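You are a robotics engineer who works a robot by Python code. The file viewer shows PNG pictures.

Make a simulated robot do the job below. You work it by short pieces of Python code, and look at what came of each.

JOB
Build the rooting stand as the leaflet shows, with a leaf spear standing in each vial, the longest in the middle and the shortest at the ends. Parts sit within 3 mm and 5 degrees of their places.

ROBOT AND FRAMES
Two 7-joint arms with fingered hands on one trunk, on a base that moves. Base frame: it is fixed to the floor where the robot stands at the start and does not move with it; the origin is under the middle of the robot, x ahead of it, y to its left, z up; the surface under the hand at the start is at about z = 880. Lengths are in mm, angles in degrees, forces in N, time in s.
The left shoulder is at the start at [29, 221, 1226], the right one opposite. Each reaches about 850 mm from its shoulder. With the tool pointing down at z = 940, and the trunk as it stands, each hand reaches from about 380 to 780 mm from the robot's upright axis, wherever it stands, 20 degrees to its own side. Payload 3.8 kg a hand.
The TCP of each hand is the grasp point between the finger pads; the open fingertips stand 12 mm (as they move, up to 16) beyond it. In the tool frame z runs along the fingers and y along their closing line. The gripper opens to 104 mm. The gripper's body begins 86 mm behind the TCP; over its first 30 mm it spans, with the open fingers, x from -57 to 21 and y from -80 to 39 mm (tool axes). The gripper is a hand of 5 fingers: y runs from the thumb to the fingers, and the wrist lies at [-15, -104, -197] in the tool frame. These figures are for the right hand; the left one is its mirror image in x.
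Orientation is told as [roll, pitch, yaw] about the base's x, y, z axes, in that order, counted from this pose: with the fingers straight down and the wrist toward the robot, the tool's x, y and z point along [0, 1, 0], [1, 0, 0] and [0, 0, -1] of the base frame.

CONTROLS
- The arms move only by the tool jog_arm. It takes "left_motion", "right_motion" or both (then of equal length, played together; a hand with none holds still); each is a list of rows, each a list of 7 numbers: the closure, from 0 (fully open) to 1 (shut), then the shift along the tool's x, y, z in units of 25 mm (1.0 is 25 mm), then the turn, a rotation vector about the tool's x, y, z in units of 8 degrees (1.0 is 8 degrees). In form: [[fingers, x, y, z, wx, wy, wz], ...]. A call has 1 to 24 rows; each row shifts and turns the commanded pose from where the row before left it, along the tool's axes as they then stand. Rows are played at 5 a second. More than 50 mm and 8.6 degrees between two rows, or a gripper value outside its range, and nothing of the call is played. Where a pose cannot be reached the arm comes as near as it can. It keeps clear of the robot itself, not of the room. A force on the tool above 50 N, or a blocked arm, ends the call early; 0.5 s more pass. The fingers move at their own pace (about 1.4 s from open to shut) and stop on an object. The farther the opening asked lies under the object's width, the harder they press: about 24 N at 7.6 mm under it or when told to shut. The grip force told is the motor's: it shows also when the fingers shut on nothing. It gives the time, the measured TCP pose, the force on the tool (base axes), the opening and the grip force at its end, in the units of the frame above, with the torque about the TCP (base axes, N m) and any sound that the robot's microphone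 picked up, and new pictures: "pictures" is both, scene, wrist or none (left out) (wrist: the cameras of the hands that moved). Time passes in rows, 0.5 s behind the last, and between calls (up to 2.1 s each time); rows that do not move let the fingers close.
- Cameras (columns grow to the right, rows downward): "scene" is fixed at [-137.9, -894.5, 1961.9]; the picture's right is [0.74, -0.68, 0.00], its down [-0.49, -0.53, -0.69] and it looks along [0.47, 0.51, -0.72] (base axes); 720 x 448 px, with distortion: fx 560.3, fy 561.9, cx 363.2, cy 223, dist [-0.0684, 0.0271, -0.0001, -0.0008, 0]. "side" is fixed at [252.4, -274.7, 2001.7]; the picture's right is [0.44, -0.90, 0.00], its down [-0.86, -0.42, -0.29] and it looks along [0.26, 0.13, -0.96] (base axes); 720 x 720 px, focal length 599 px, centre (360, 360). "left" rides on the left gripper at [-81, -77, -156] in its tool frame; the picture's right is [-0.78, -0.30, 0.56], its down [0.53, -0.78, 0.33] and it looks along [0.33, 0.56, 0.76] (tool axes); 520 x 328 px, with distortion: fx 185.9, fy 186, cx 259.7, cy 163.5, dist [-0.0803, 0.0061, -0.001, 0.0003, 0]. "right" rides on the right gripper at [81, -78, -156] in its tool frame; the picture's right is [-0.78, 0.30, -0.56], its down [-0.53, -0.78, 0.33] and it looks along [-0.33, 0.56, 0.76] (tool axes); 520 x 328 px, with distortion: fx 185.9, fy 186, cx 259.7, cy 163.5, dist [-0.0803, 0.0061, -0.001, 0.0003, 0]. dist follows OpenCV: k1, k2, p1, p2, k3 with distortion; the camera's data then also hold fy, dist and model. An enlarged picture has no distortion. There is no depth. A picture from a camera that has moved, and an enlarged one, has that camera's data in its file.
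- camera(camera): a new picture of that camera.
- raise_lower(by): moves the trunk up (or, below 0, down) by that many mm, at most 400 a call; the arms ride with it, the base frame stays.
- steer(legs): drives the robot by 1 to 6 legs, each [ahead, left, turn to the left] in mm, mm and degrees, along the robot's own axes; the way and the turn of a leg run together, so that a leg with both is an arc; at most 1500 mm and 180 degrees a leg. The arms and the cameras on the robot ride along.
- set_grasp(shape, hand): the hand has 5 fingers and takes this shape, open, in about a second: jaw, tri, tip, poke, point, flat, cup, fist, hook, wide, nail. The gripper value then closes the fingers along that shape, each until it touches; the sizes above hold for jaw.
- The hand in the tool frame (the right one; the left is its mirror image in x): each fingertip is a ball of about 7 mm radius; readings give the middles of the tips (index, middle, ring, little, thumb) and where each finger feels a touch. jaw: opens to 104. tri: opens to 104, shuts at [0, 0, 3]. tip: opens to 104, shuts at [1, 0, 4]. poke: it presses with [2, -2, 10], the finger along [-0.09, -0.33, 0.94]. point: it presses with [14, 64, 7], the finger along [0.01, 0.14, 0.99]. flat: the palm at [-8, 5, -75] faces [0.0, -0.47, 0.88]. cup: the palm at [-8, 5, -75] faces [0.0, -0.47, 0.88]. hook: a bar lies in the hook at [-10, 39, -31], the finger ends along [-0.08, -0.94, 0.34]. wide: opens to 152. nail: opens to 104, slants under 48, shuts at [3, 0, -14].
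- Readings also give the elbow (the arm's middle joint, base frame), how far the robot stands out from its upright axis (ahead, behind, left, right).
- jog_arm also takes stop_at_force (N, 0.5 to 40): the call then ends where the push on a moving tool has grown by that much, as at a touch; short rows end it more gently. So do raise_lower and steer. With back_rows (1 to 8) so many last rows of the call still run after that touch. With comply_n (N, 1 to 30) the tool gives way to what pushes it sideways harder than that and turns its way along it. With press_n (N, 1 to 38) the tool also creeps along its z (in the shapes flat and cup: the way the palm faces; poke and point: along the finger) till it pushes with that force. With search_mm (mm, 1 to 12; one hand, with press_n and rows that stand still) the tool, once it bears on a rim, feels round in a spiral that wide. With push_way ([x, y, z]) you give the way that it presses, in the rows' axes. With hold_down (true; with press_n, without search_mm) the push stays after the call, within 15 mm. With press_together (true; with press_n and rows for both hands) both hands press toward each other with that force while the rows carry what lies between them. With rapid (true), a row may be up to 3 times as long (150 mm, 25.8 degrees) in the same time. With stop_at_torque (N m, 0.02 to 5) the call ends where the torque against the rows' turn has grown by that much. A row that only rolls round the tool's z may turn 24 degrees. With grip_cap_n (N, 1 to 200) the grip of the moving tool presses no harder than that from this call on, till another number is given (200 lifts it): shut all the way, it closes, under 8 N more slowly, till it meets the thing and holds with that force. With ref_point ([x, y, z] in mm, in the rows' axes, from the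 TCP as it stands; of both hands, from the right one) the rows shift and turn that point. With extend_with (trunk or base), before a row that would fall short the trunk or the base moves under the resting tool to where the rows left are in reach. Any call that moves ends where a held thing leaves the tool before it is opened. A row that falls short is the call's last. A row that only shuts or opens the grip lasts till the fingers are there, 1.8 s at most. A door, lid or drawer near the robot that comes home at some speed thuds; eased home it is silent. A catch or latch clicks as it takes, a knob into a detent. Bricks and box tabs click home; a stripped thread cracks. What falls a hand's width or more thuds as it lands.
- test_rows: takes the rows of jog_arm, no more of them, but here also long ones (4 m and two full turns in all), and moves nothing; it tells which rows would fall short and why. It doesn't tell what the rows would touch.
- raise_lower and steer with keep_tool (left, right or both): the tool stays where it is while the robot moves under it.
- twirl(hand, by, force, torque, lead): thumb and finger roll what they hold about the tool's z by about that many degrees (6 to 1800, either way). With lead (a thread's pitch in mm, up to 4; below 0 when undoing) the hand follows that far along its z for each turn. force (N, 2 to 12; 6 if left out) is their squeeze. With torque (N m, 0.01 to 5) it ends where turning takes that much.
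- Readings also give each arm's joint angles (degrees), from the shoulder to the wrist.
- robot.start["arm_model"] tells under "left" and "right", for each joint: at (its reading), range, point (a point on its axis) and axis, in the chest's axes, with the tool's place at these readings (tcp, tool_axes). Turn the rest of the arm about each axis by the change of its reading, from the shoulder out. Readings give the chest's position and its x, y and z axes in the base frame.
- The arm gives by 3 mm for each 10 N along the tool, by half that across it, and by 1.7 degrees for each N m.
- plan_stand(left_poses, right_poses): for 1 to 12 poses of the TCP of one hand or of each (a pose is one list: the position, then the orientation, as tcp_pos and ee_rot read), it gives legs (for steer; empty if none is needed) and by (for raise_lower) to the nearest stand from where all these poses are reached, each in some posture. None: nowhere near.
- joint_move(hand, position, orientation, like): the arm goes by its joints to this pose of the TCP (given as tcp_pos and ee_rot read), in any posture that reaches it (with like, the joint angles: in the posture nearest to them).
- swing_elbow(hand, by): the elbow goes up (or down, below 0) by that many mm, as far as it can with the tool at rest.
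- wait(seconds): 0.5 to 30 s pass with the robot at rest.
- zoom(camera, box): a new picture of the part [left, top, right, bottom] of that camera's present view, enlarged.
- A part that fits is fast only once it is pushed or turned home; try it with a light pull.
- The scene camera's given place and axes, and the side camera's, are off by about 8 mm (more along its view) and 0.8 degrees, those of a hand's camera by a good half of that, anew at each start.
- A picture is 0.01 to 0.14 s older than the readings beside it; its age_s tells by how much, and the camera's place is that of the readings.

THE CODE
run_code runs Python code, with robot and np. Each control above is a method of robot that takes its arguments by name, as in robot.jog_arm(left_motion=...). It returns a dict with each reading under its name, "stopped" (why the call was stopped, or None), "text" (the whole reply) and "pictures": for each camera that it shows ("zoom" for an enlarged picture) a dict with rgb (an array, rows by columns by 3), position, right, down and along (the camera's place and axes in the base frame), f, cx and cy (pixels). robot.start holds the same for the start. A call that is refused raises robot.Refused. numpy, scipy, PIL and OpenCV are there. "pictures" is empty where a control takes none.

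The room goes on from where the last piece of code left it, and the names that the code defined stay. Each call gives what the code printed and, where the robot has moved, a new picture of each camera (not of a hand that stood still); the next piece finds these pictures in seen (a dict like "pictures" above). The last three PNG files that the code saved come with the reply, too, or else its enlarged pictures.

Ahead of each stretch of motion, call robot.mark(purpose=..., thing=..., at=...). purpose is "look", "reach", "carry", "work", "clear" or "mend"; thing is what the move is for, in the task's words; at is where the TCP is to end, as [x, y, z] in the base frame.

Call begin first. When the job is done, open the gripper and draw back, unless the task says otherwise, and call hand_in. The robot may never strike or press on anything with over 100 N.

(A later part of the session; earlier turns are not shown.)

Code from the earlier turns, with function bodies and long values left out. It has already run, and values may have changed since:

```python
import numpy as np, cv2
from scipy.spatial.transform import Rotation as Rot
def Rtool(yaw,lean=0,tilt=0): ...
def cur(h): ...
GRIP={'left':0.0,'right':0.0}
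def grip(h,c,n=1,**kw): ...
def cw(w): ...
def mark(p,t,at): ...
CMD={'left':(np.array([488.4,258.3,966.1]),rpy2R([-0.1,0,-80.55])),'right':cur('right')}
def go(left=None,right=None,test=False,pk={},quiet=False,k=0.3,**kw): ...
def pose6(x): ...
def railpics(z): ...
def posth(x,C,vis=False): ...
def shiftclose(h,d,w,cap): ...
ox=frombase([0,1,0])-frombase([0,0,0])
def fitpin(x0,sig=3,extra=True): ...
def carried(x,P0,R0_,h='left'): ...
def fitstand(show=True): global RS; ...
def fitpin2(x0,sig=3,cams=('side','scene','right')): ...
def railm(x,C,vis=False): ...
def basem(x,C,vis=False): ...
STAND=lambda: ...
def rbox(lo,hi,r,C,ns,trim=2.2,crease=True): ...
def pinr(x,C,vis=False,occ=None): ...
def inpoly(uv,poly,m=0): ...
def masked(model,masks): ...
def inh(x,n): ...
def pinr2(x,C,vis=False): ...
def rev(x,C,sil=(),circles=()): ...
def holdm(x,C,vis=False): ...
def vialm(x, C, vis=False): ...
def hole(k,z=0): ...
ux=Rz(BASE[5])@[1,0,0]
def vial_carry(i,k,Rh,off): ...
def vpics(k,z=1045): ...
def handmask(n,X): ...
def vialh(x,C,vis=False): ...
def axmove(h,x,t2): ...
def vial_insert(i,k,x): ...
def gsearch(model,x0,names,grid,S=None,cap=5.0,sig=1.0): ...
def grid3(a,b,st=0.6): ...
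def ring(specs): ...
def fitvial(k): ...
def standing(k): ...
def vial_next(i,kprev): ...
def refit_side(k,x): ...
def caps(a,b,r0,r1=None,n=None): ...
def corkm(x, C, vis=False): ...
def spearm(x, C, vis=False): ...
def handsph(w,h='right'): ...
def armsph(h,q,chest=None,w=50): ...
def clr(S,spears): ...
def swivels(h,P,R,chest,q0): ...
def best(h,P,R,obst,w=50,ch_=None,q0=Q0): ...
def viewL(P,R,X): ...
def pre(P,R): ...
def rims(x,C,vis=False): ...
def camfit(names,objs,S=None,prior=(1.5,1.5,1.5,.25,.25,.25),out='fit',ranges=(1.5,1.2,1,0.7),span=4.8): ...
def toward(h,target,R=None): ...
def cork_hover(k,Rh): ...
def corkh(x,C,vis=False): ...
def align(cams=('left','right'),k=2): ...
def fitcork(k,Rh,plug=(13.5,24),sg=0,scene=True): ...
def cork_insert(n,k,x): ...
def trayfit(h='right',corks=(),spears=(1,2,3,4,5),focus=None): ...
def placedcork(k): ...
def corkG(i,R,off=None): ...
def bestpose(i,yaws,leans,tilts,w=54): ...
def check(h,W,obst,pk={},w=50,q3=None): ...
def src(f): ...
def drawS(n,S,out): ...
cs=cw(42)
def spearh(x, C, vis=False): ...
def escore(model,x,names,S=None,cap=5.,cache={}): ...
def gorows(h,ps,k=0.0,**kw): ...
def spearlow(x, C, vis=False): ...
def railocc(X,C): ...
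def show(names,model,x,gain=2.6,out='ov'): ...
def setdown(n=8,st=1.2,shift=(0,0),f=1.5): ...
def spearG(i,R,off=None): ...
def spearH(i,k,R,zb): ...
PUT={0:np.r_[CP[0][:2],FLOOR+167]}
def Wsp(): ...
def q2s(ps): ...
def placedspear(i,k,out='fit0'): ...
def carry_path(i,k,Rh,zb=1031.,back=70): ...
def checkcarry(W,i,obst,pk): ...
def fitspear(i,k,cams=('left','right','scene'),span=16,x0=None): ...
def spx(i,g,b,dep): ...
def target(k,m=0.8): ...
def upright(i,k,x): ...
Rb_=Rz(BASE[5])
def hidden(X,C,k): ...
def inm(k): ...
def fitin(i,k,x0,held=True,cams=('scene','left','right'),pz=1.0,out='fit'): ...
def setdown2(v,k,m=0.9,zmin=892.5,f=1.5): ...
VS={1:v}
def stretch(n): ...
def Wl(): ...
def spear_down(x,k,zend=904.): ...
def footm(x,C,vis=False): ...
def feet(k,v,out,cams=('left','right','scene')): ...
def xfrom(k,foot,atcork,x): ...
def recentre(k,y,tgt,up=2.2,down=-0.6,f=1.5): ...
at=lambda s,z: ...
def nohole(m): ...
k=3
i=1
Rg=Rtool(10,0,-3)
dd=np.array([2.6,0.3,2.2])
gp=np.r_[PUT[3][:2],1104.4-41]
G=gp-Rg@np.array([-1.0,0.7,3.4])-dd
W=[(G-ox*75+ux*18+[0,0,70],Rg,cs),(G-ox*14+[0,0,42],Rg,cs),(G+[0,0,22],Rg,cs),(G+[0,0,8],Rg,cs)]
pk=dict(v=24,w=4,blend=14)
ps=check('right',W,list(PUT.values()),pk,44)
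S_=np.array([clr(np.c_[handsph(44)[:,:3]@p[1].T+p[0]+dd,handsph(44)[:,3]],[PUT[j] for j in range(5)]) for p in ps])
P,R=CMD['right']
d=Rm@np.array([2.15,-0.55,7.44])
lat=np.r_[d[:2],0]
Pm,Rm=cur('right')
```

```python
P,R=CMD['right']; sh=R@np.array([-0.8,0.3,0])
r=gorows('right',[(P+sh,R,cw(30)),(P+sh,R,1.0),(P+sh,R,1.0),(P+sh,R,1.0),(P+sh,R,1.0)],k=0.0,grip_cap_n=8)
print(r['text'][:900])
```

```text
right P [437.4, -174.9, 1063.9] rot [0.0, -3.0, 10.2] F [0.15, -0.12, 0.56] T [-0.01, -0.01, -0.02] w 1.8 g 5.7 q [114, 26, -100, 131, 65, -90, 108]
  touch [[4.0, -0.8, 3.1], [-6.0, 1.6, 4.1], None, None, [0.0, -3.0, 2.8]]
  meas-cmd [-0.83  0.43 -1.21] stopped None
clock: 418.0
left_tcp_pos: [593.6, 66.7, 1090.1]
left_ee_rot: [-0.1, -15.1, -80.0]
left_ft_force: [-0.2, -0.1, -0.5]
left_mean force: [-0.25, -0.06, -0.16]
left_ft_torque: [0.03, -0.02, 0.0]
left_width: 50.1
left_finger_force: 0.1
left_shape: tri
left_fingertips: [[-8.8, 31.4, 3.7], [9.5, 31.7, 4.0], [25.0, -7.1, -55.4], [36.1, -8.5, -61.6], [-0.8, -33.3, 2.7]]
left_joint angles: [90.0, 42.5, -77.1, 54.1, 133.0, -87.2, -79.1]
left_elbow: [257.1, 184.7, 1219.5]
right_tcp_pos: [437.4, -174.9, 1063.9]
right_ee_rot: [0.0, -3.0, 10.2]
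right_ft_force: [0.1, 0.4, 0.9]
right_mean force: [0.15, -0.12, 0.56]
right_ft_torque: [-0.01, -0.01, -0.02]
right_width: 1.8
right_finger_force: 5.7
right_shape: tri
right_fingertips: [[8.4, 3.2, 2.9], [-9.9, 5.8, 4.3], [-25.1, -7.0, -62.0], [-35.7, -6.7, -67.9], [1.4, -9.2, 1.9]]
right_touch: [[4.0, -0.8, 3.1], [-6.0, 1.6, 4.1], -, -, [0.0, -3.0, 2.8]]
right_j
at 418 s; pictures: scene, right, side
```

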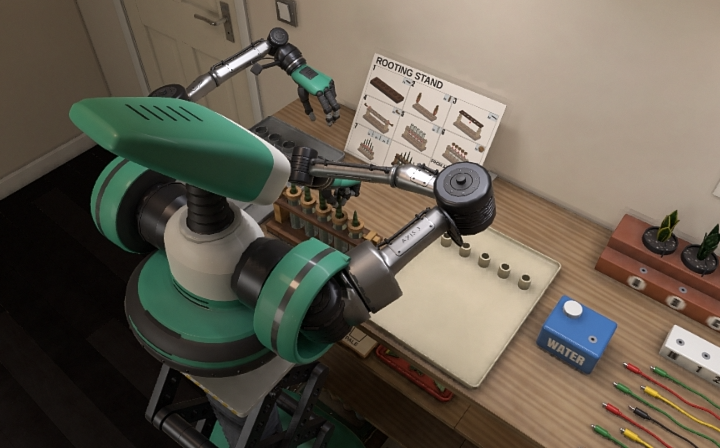

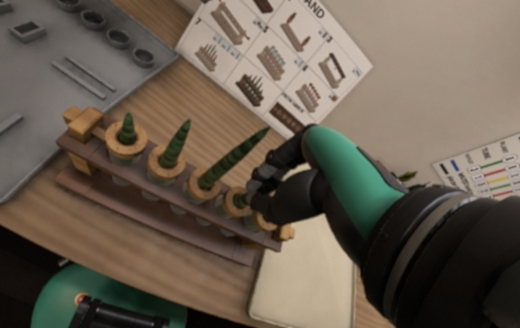

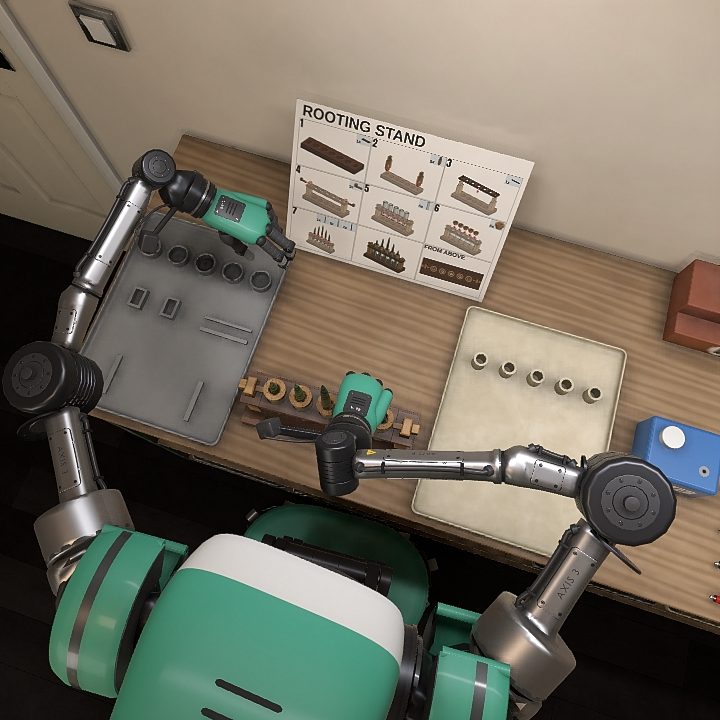

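```python
v=fitin(1,3,VS[3].copy(),span=1.5,pz=0.3)
print(v)
feet(3,v,'m3a')
```

```text
lw 1275 med|e| 0.29 mm;  lw2 858 med|e| 0.12 mm;
  camfit left [ 0.13 -0.23 -0.58 -0.07  0.14 -0.  ] TCP offset in world [-0.75  0.42  0.01]
  rw 864 med|e| 0.19 mm;  rw2 525 med|e| 0.10 mm;
  camfit right [ 2.01 -2.14  0.01 -0.24 -0.2  -0.06] TCP offset in world [ 1.32 -0.08  1.37]
  scU 36 med|e| 0.24 mm;  scL 35 med|e| 0.10 mm;  leU 21 med|e| 0.29 mm;  leL 2 med|e| 0.36 mm;  riU 29 med|e| 0.39 mm;  riL 7 med|e| 0.05 mm;
spear in 3 tilt [-0.42  0.22] bottom [-1.66 -1.53] z 896.6558151545664 at cork [-1.02 -0.76] (cork [ 1.13 -1.05] ) tip [-0.55 -0.2 ] tip z 1103.24856925436
[ 439.34 -177.25  896.66   -0.42    0.22  206.6     1.5     3.1     4.1     5.2     6.4     6.95    7.8     7.85    7.9 ]
at 418 s; pictures: fit0.png, fit.png, m3a.png
```

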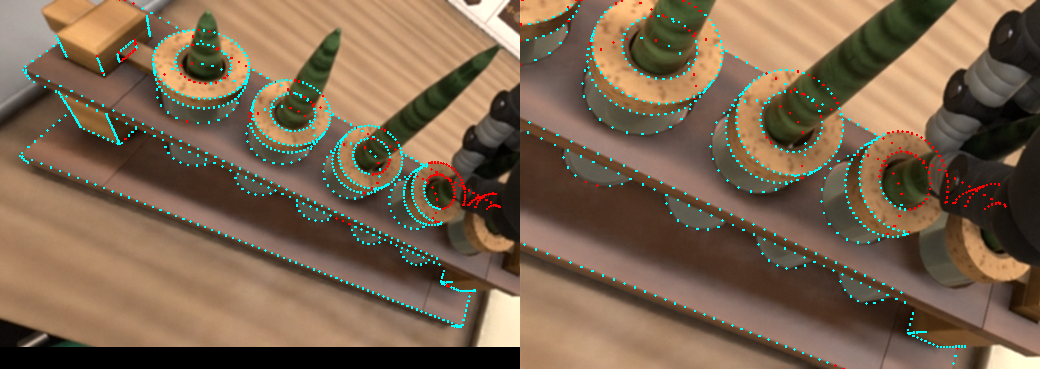

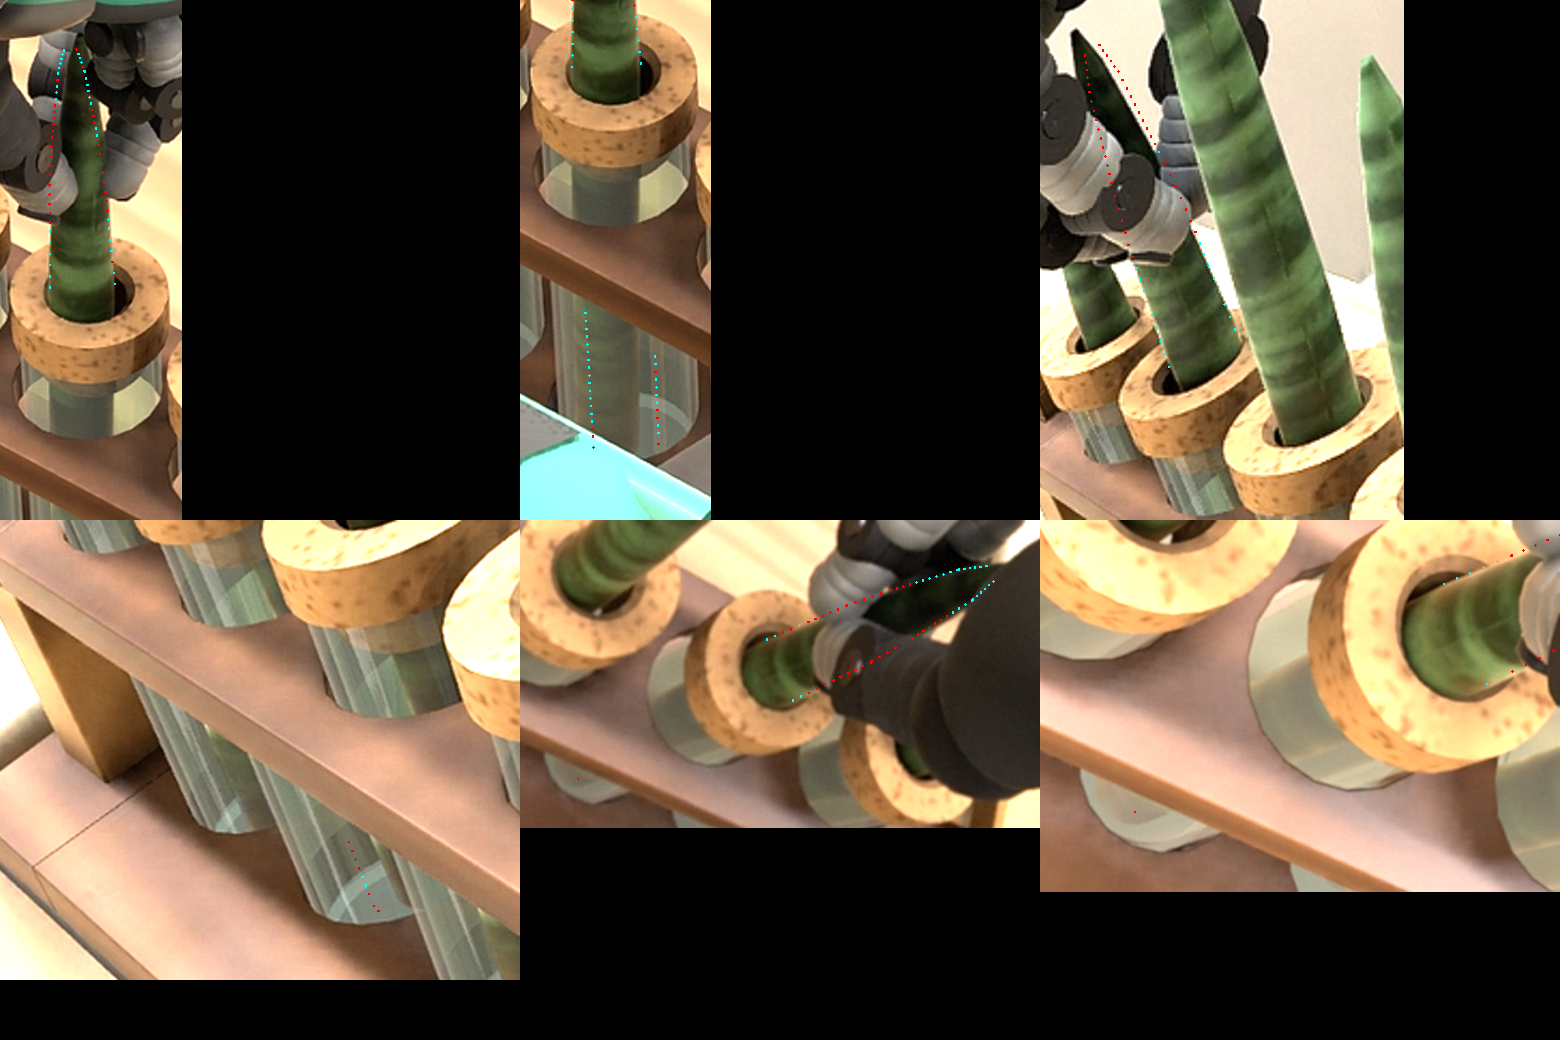

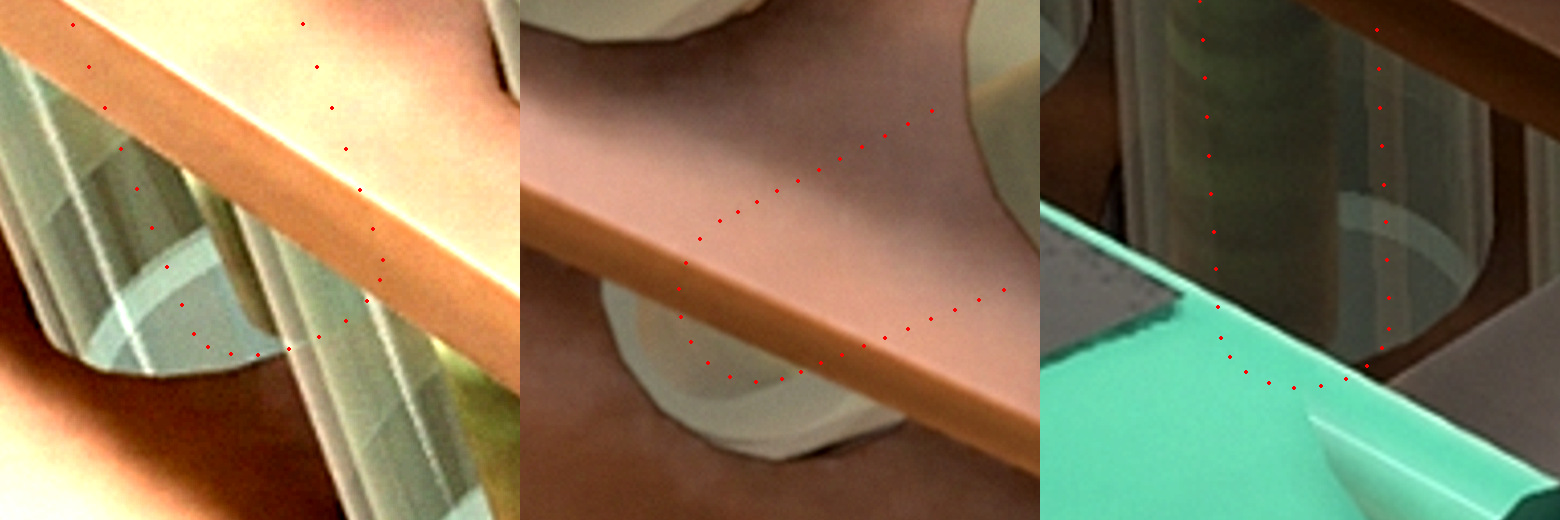

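```python
y=xfrom(3,(-6.3,0.3),(-1.3,-0.6),VS[3])
v=fitin(1,3,y,span=0.8,pz=0.3)
print(v)
feet(3,v,'m3b')
```

```text
lw 1276 med|e| 0.29 mm;  lw2 838 med|e| 0.13 mm;
  camfit left [ 0.16 -0.18 -0.57 -0.06  0.13 -0.01] TCP offset in world [-0.73  0.43 -0.01]
  rw 871 med|e| 0.19 mm;  rw2 522 med|e| 0.10 mm;
  camfit right [ 2.08 -2.03  0.04 -0.21 -0.23 -0.06] TCP offset in world [ 1.33 -0.08  1.32]
  scU 47 med|e| 0.17 mm;  scL 43 med|e| 0.10 mm;  leU 37 med|e| 0.28 mm;  leL 4 med|e| 0.34 mm;  riU 32 med|e| 0.30 mm;  riL 8 med|e| 0.05 mm;
spear in 3 tilt [0.11 2.24] bottom [-6.66  0.37] z 896.8326431621105 at cork [-2.16 -0.81] (cork [ 1.13 -1.05] ) tip [ 1.14 -1.68] tip z 1103.275035747587
[ 434.05 -176.41  896.83    0.11    2.24  206.6     1.5     3.1     4.1     5.2     6.4     6.95    7.8     7.85    7.9 ]
at 418 s; pictures: fit0.png, fit.png, m3b.png
```

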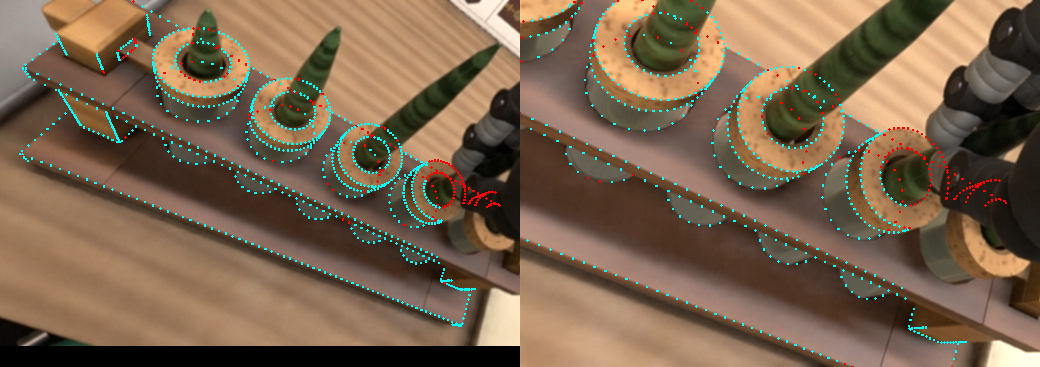

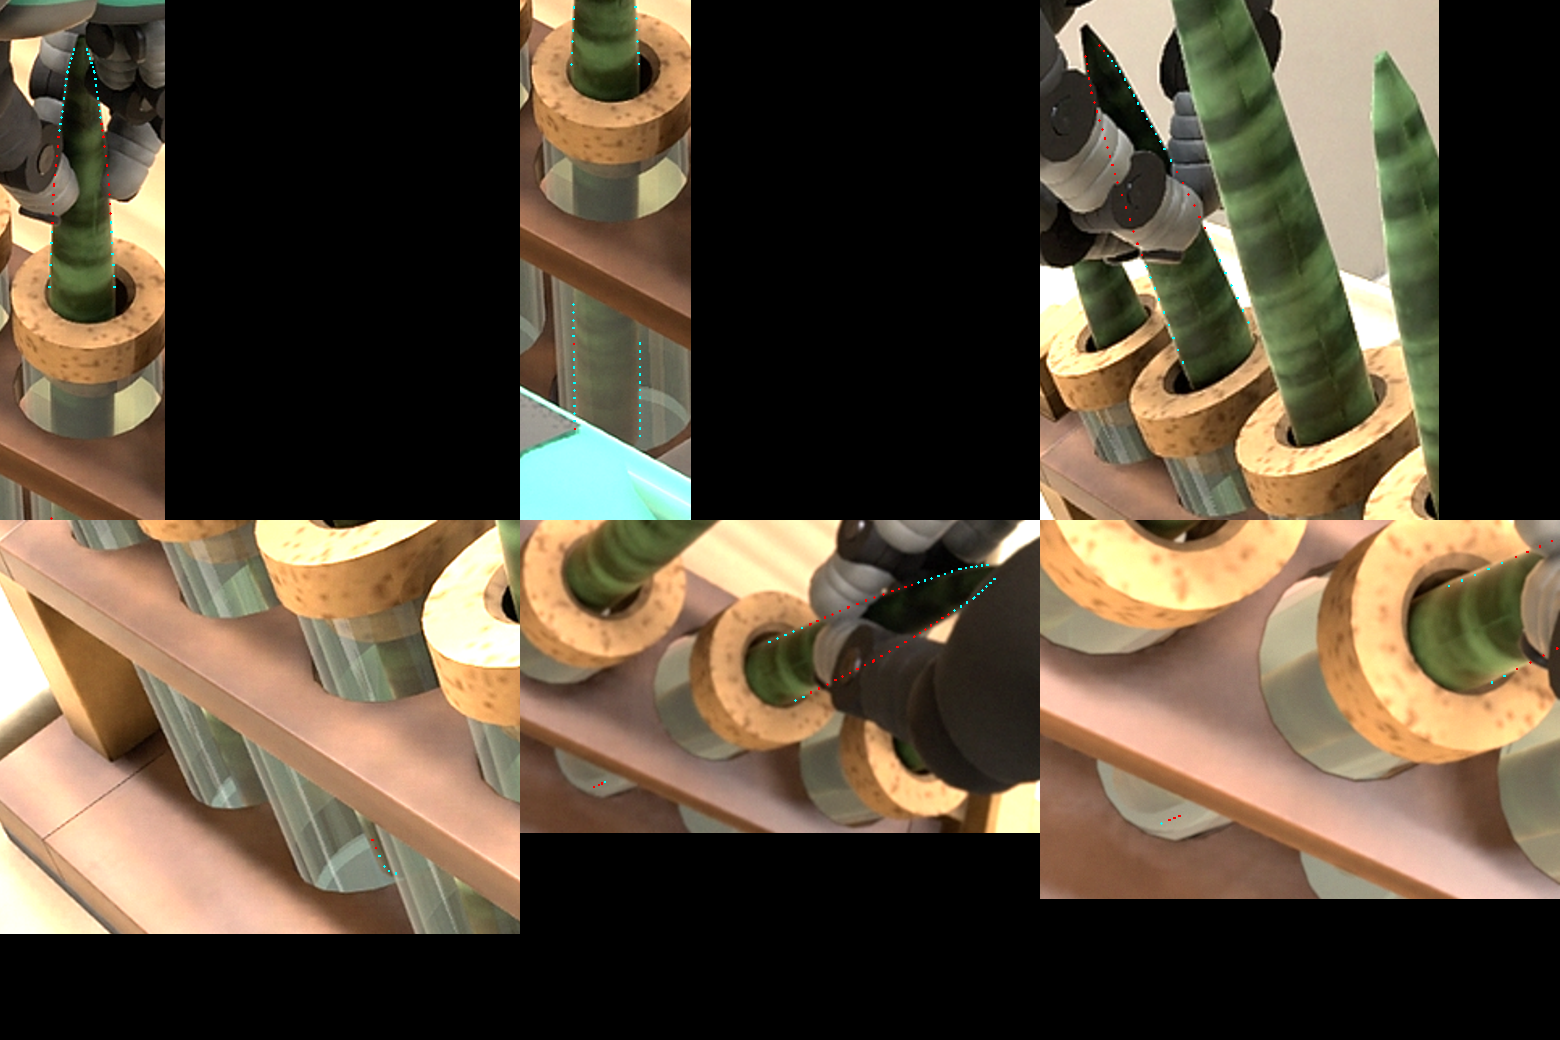

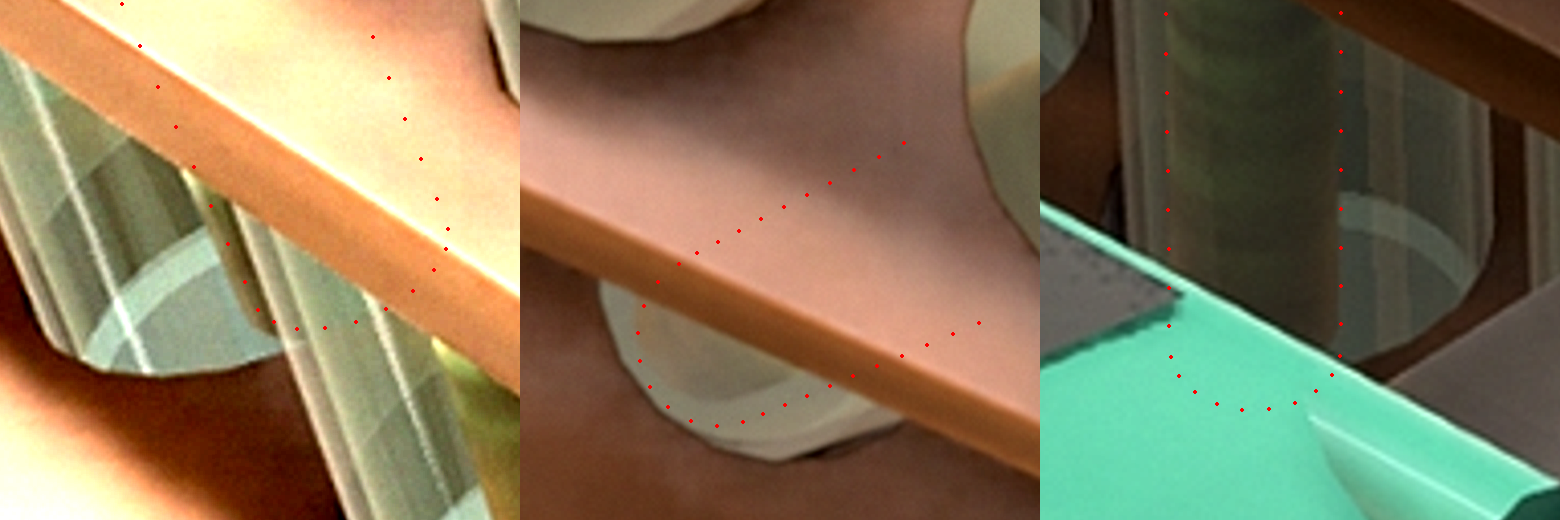

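```python
y=xfrom(3,(-6.0,0.6),(-2.0,-0.75),VS[3]); print(y[:5])
P,R=CMD['right']; t=hole(3)[:2]+Rb_[:2,:2]@np.array((0.6,-0.3))
Pe,Re=axmove('right',y,[*t,y[2]]); rv=Rot.from_matrix(Re@R.T).as_rotvec(); print('shift',Pe-P,'turn',np.degrees(rv))
def at(s,z): return (P+(Pe-P)*s+[0,0,z],Rot.from_rotvec(rv*s).as_matrix()@R,1.0)
mark('mend','leaf spear in the fourth vial',Pe+[0,0,3])
P0,R0_=cur('right')
r=gorows('right',[at(0.05,1.6),at(0.35,2.8),at(0.75,3.0),at(1,3.0)])
y2=y.copy(); y2[:5]=carried(np.r_[y[:5],0],P0,R0_,'right')[:5]; print(y2[:5])
v=fitin(1,3,y2,span=0.9,pz=0.3)
feet(3,v,'m3c')
```

```text
[ 434.65 -176.05  897.4     0.24    2.02]
shift [0.72 1.18 0.02] turn [-0.24 -2.02  0.  ]
right P [439.3, -175.1, 1067.5] rot [-0.7, -4.7, 10.1] F [0.2, 0.3, -0.2] T [0.02, 0.01, 0.01] w 2.2 g 5.5 q [114, 26, -100, 131, 64, -91, 108]
  touch [[1.8, -1.4, 3.1], [-4.4, 2.5, 3.3], None, None, [-1.7, -2.8, 2.4]]
  meas-cmd [ 0.35 -0.95 -0.63] stopped None
[ 441.77 -177.38  901.01   -0.14    0.23]
  lw 1263 med|e| 0.29 mm;  lw2 862 med|e| 0.12 mm;
  camfit left [ 0.08 -0.25 -0.54 -0.07  0.14 -0.  ] TCP offset in world [-0.7   0.38  0.03]
  rw 912 med|e| 0.19 mm;  rw2 557 med|e| 0.10 mm;
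  camfit right [ 3.48 -2.98  1.18 -0.22 -0.28 -0.08] TCP offset in world [ 3.12 -0.59  1.63]
  scU 46 med|e| 0.26 mm;  scL 33 med|e| 0.27 mm;  leU 37 med|e| 0.20 mm;  leL 4 med|e| 0.31 mm;  riU 31 med|e| 0.21 mm;  riL 11 med|e| 0.18 mm;
spear in 3 tilt [-0.03  0.59] bottom [-1.37 -0.61] z 901.489534115359 at cork [-0.21 -0.79] (cork [ 1.13 -1.05] ) tip [ 0.72 -0.93] tip z 1108.078675442145
at 419 s; pictures: scene, right, side, fit0.png, fit.png, m3c.png
```

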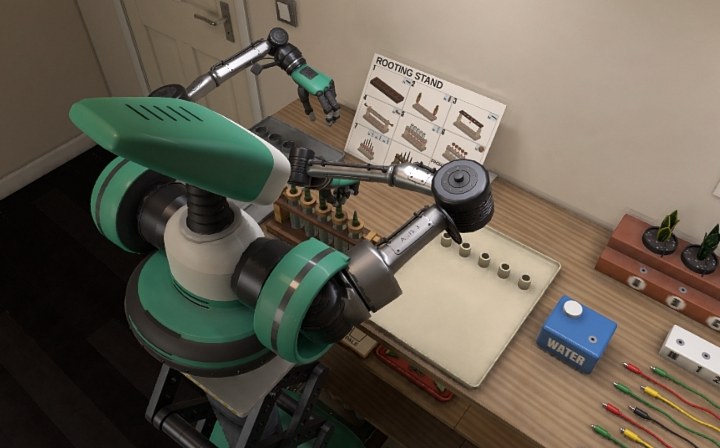

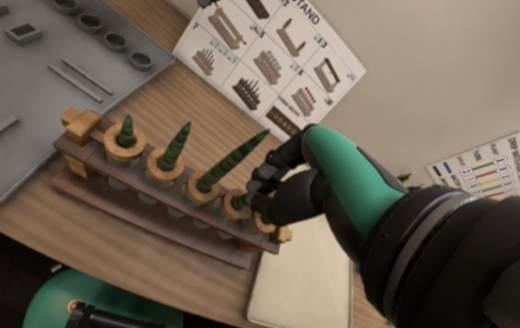

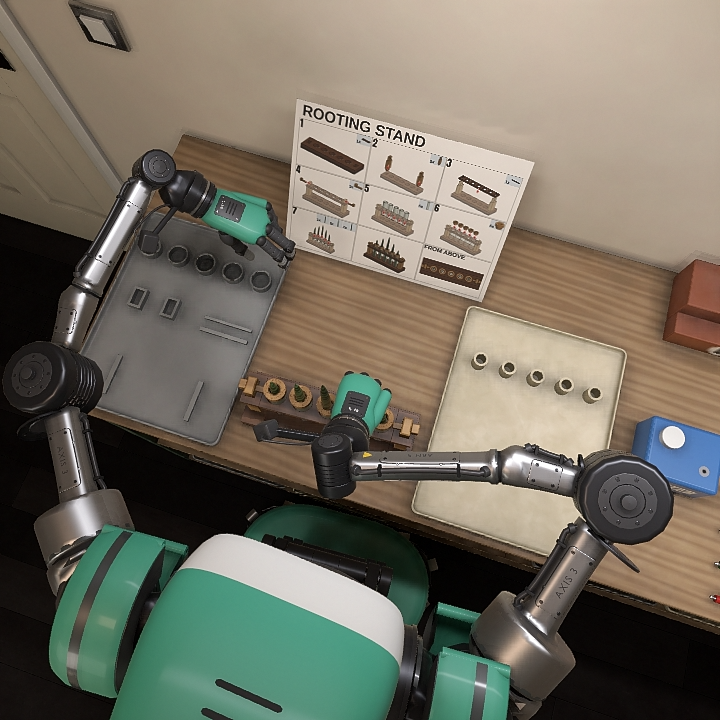

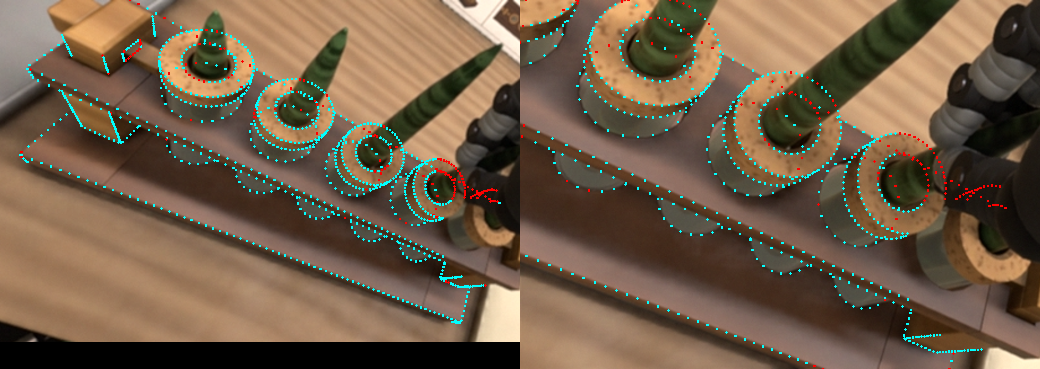

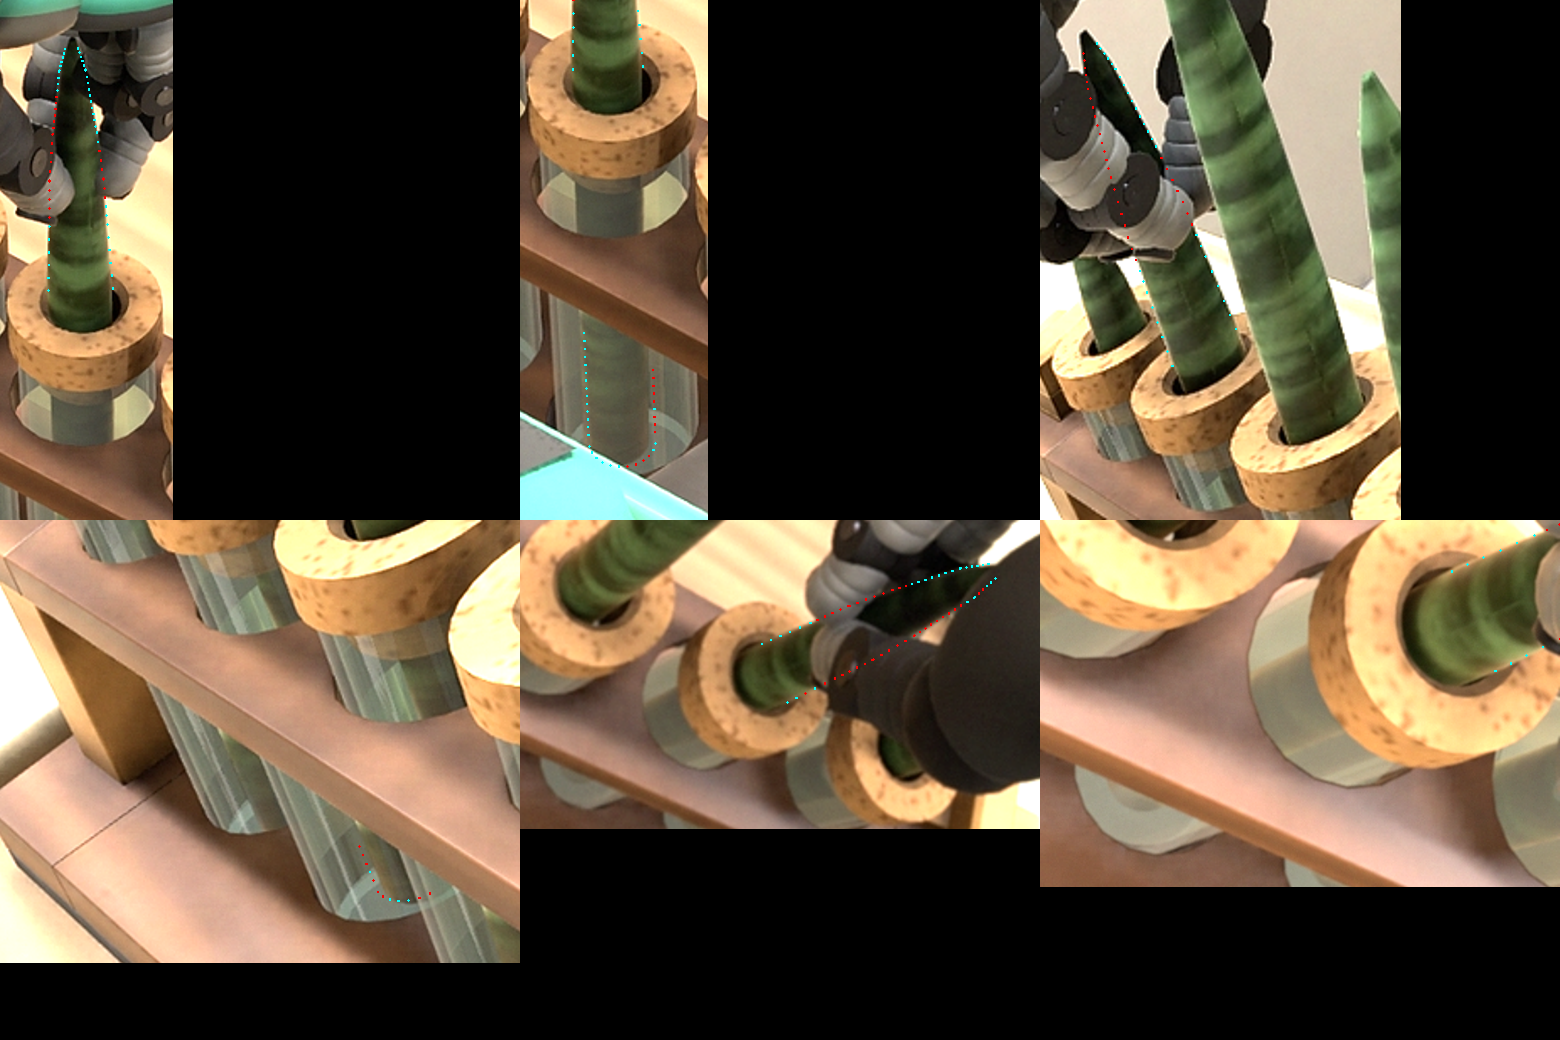

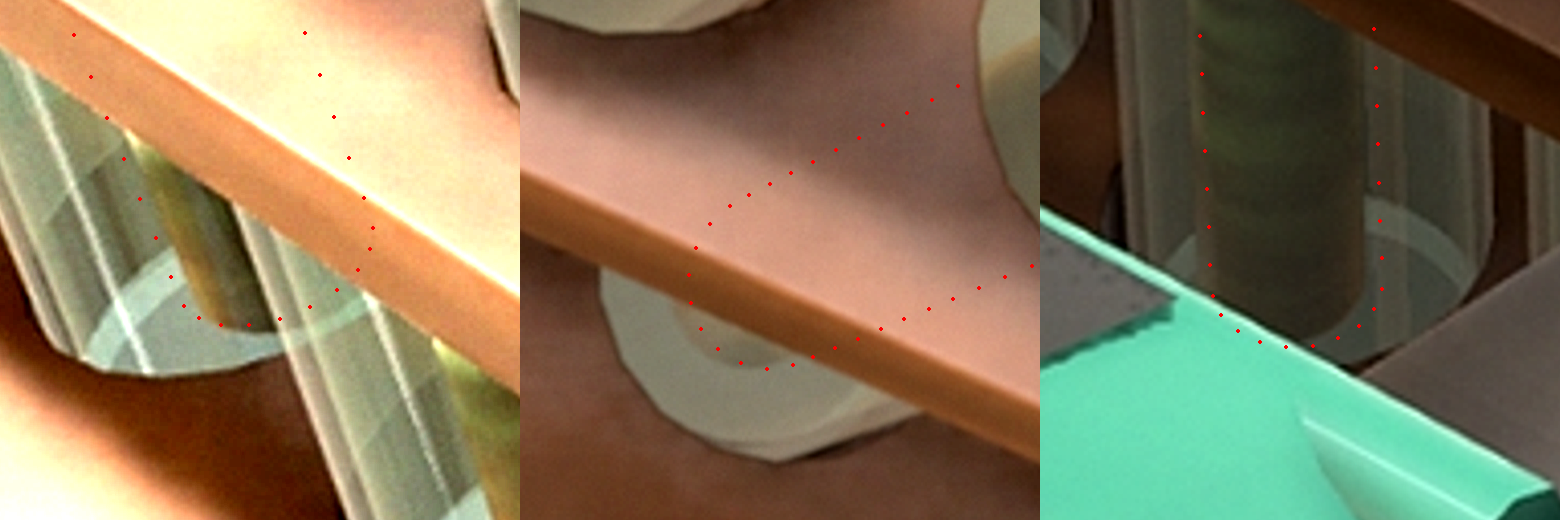

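```python
y=xfrom(3,(-2.5,0.4),(-0.4,-0.6),VS[3]); y[2]=901.2
v=fitin(1,3,y,span=0.4,pz=0.3)
feet(3,v,'m3d')
```

```text
lw 1260 med|e| 0.29 mm;  lw2 860 med|e| 0.12 mm;
  camfit left [ 0.1  -0.23 -0.55 -0.07  0.14 -0.01] TCP offset in world [-0.7   0.39  0.02]
  rw 922 med|e| 0.19 mm;  rw2 557 med|e| 0.10 mm;
  camfit right [ 3.53 -2.92  1.09 -0.19 -0.29 -0.08] TCP offset in world [ 3.09 -0.56  1.69]
  scU 46 med|e| 0.10 mm;  scL 47 med|e| 0.10 mm;  leU 37 med|e| 0.15 mm;  leL 11 med|e| 0.15 mm;  riU 32 med|e| 0.26 mm;  riL 13 med|e| 0.11 mm;
spear in 3 tilt [0.42 0.82] bottom [-1.88  0.77] z 901.442424457158 at cork [-0.45 -0.38] (cork [ 1.13 -1.05] ) tip [ 0.7  -1.31] tip z 1108.0158661651578
at 419 s; pictures: fit0.png, fit.png, m3d.png
```

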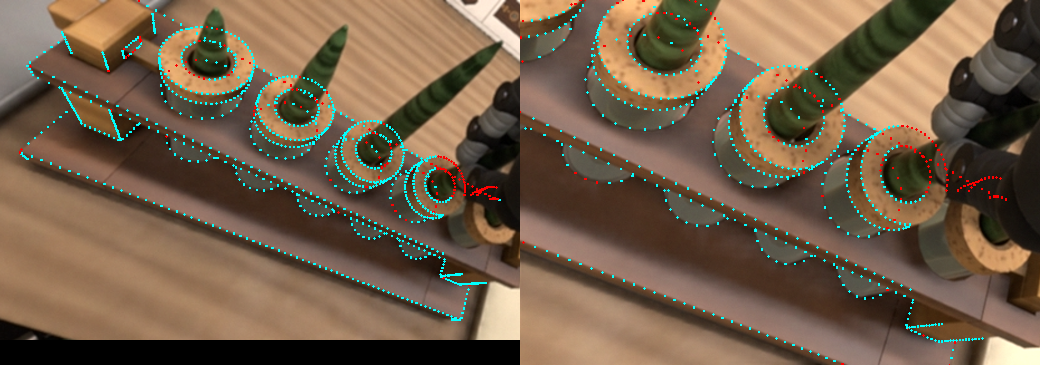

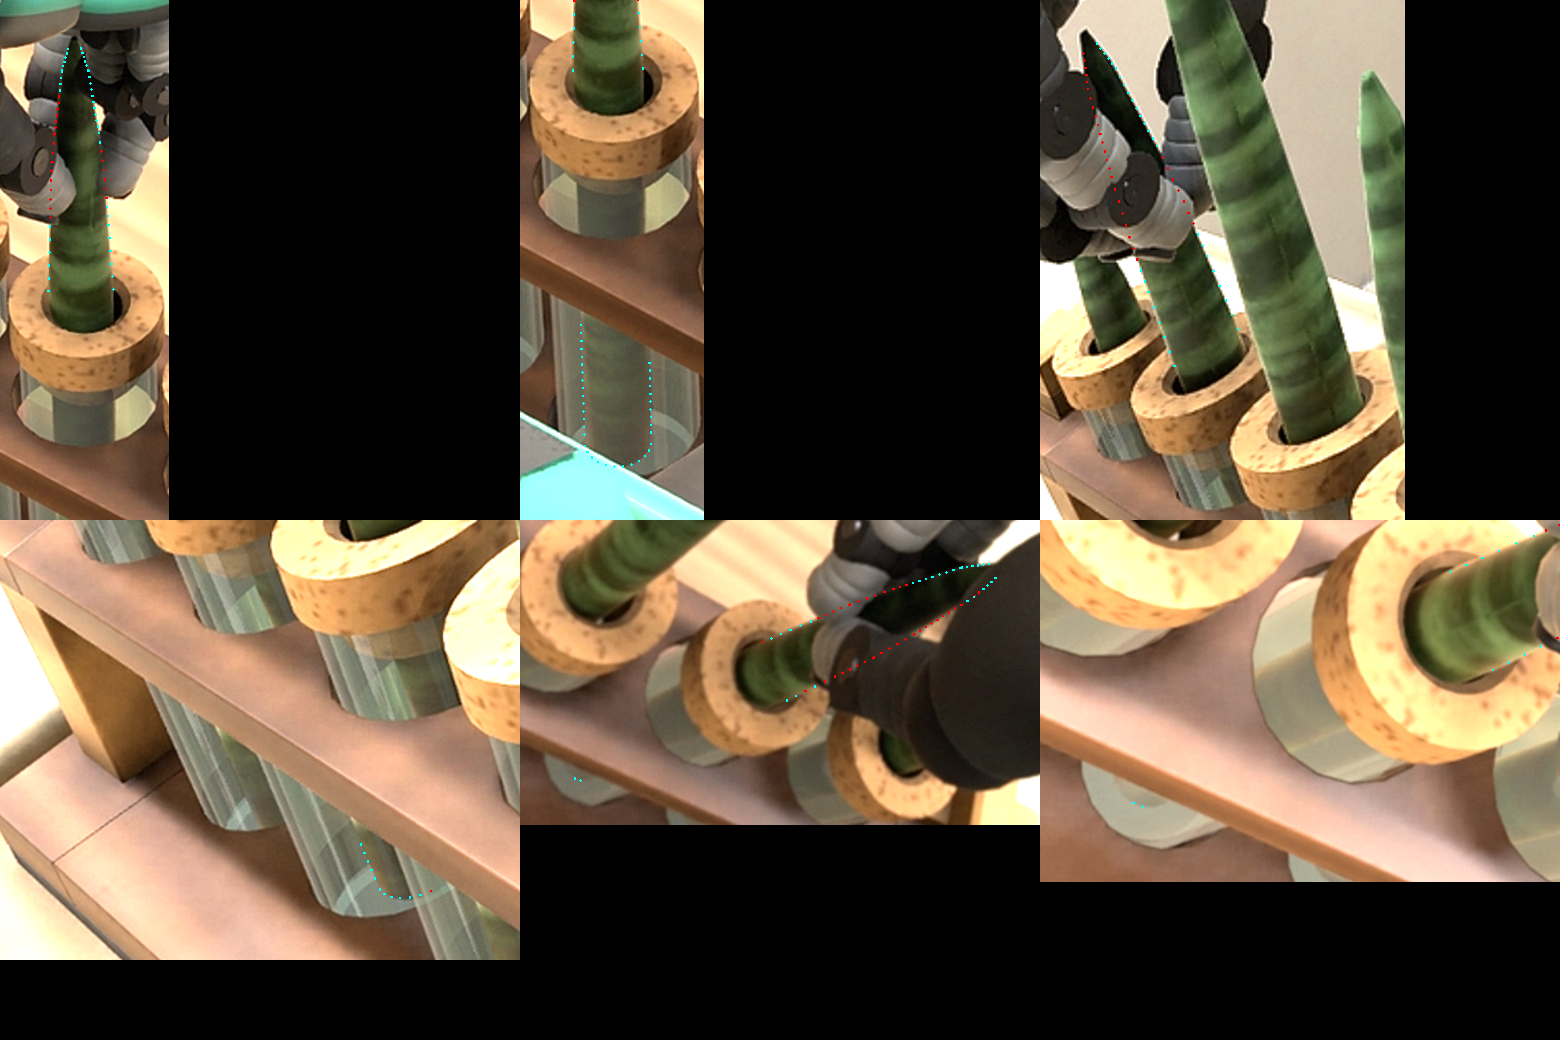

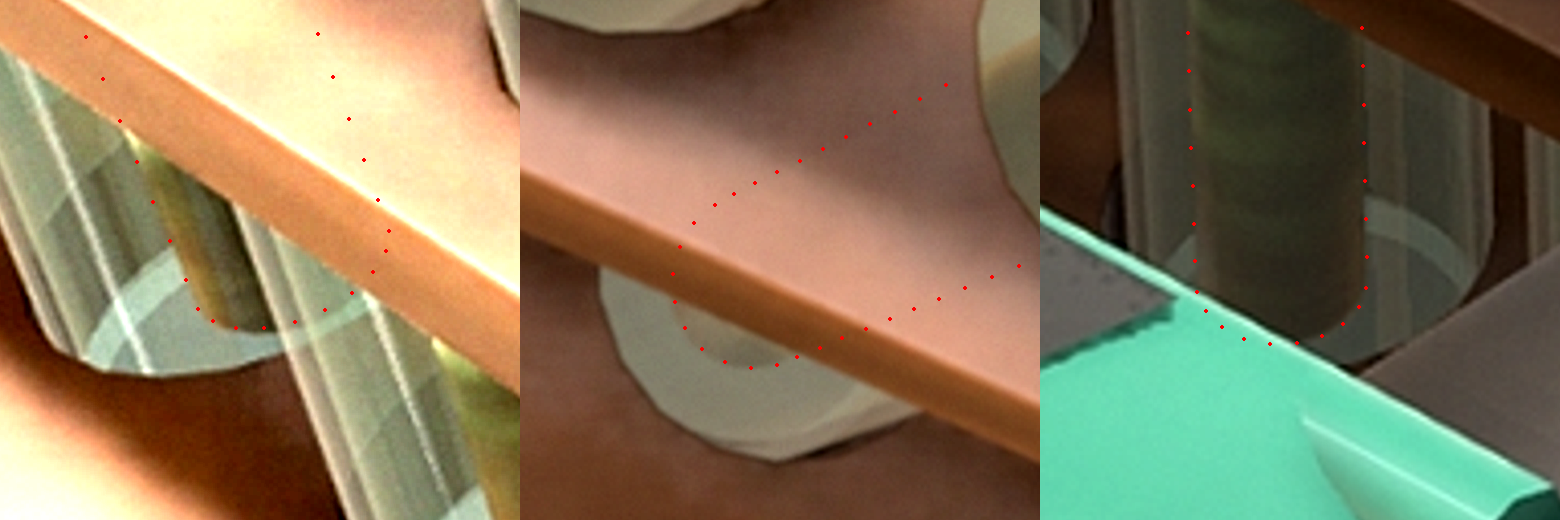

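```python
P,R=CMD['right']; t=hole(3)[:2]+Rb_[:2,:2]@np.array((0.55,-0.15))
Pe,Re=axmove('right',v,[*t,v[2]]); rv=Rot.from_matrix(Re@R.T).as_rotvec(); print('shift',Pe-P,'turn',np.degrees(rv))
def at(s,z): return (P+(Pe-P)*s+[0,0,z],Rot.from_rotvec(rv*s).as_matrix()@R,1.0)
mark('mend','leaf spear in the fourth vial',Pe+[0,0,-4.2])
P0,R0_=cur('right')
r=gorows('right',[at(0.55,-0.3),at(1,-0.9),at(1,-1.7),at(1,-2.5),at(1,-3.3),at(1,-4.1),at(1,-4.9),at(1,-5.6),at(1,-6.3)],stop_at_force=1.4)
y2=v.copy(); y2[:5]=carried(np.r_[v[:5],0],P0,R0_,'right')[:5]; print(y2[:5]); y2[2]=max(y2[2],897.2)
v=fitin(1,3,y2,span=0.7,pz=0.3)
feet(3,v,'m3e')
```

```text
shift [ 0.19  0.81 -0.02] turn [-0.42 -0.82 -0.  ]
STOPPED: stopped in row 8 (right hand): the force on the tool changed by as much as was asked; the commanded pose now lies on the row's line, as far along as the tool got
right P [439.0, -173.2, 1063.6] rot [-1.4, -5.8, 10.4] F [-0.7, 0.5, 0.7] T [0.02, 0.0, -0.03] w 0.1 g 5.7 q [114, 24, -100, 131, 62, -91, 109]
  touch [[2.9, -0.8, 2.6], [-4.8, 1.4, 3.9], None, None, [-0.9, -3.7, 2.6]]
  extra {'stopped in row 8 (right hand)': "the force on the tool changed by as much as was asked; the commanded pose now lies on the row's line, as far along as the tool got"}
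  meas-cmd [-0.14  0.13  1.79] stopped stopped in row 8 (right hand): the force on the tool changed by as much as was asked; the commanded pose now lies on the row's line, as far along as the tool got
[ 441.85 -174.56  897.57   -0.07   -0.39]
  lw 1252 med|e| 0.29 mm;  lw2 843 med|e| 0.13 mm;
  camfit left [ 0.07 -0.15 -0.62 -0.07  0.15 -0.01] TCP offset in world [-0.72  0.49  0.03]
  rw 923 med|e| 0.19 mm;  rw2 548 med|e| 0.11 mm;
  camfit right [ 3.21 -2.32  1.63 -0.08 -0.3  -0.14] TCP offset in world [ 3.19 -0.61  1.06]
  scU 42 med|e| 0.11 mm;  scL 36 med|e| 0.24 mm;  leU 37 med|e| 0.14 mm;  leL 9 med|e| 0.14 mm;  riU 26 med|e| 0.25 mm;  riL 8 med|e| 0.16 mm;
spear in 3 tilt [-0.38 -0.05] bottom [ 0.73 -1.46] z 897.0336142007336 at cork [ 0.79 -0.66] (cork [ 1.13 -1.05] ) tip [ 0.84 -0.07] tip z 1103.628934959227
at 421 s; pictures: scene, right, side, fit0.png, fit.png, m3e.png
```

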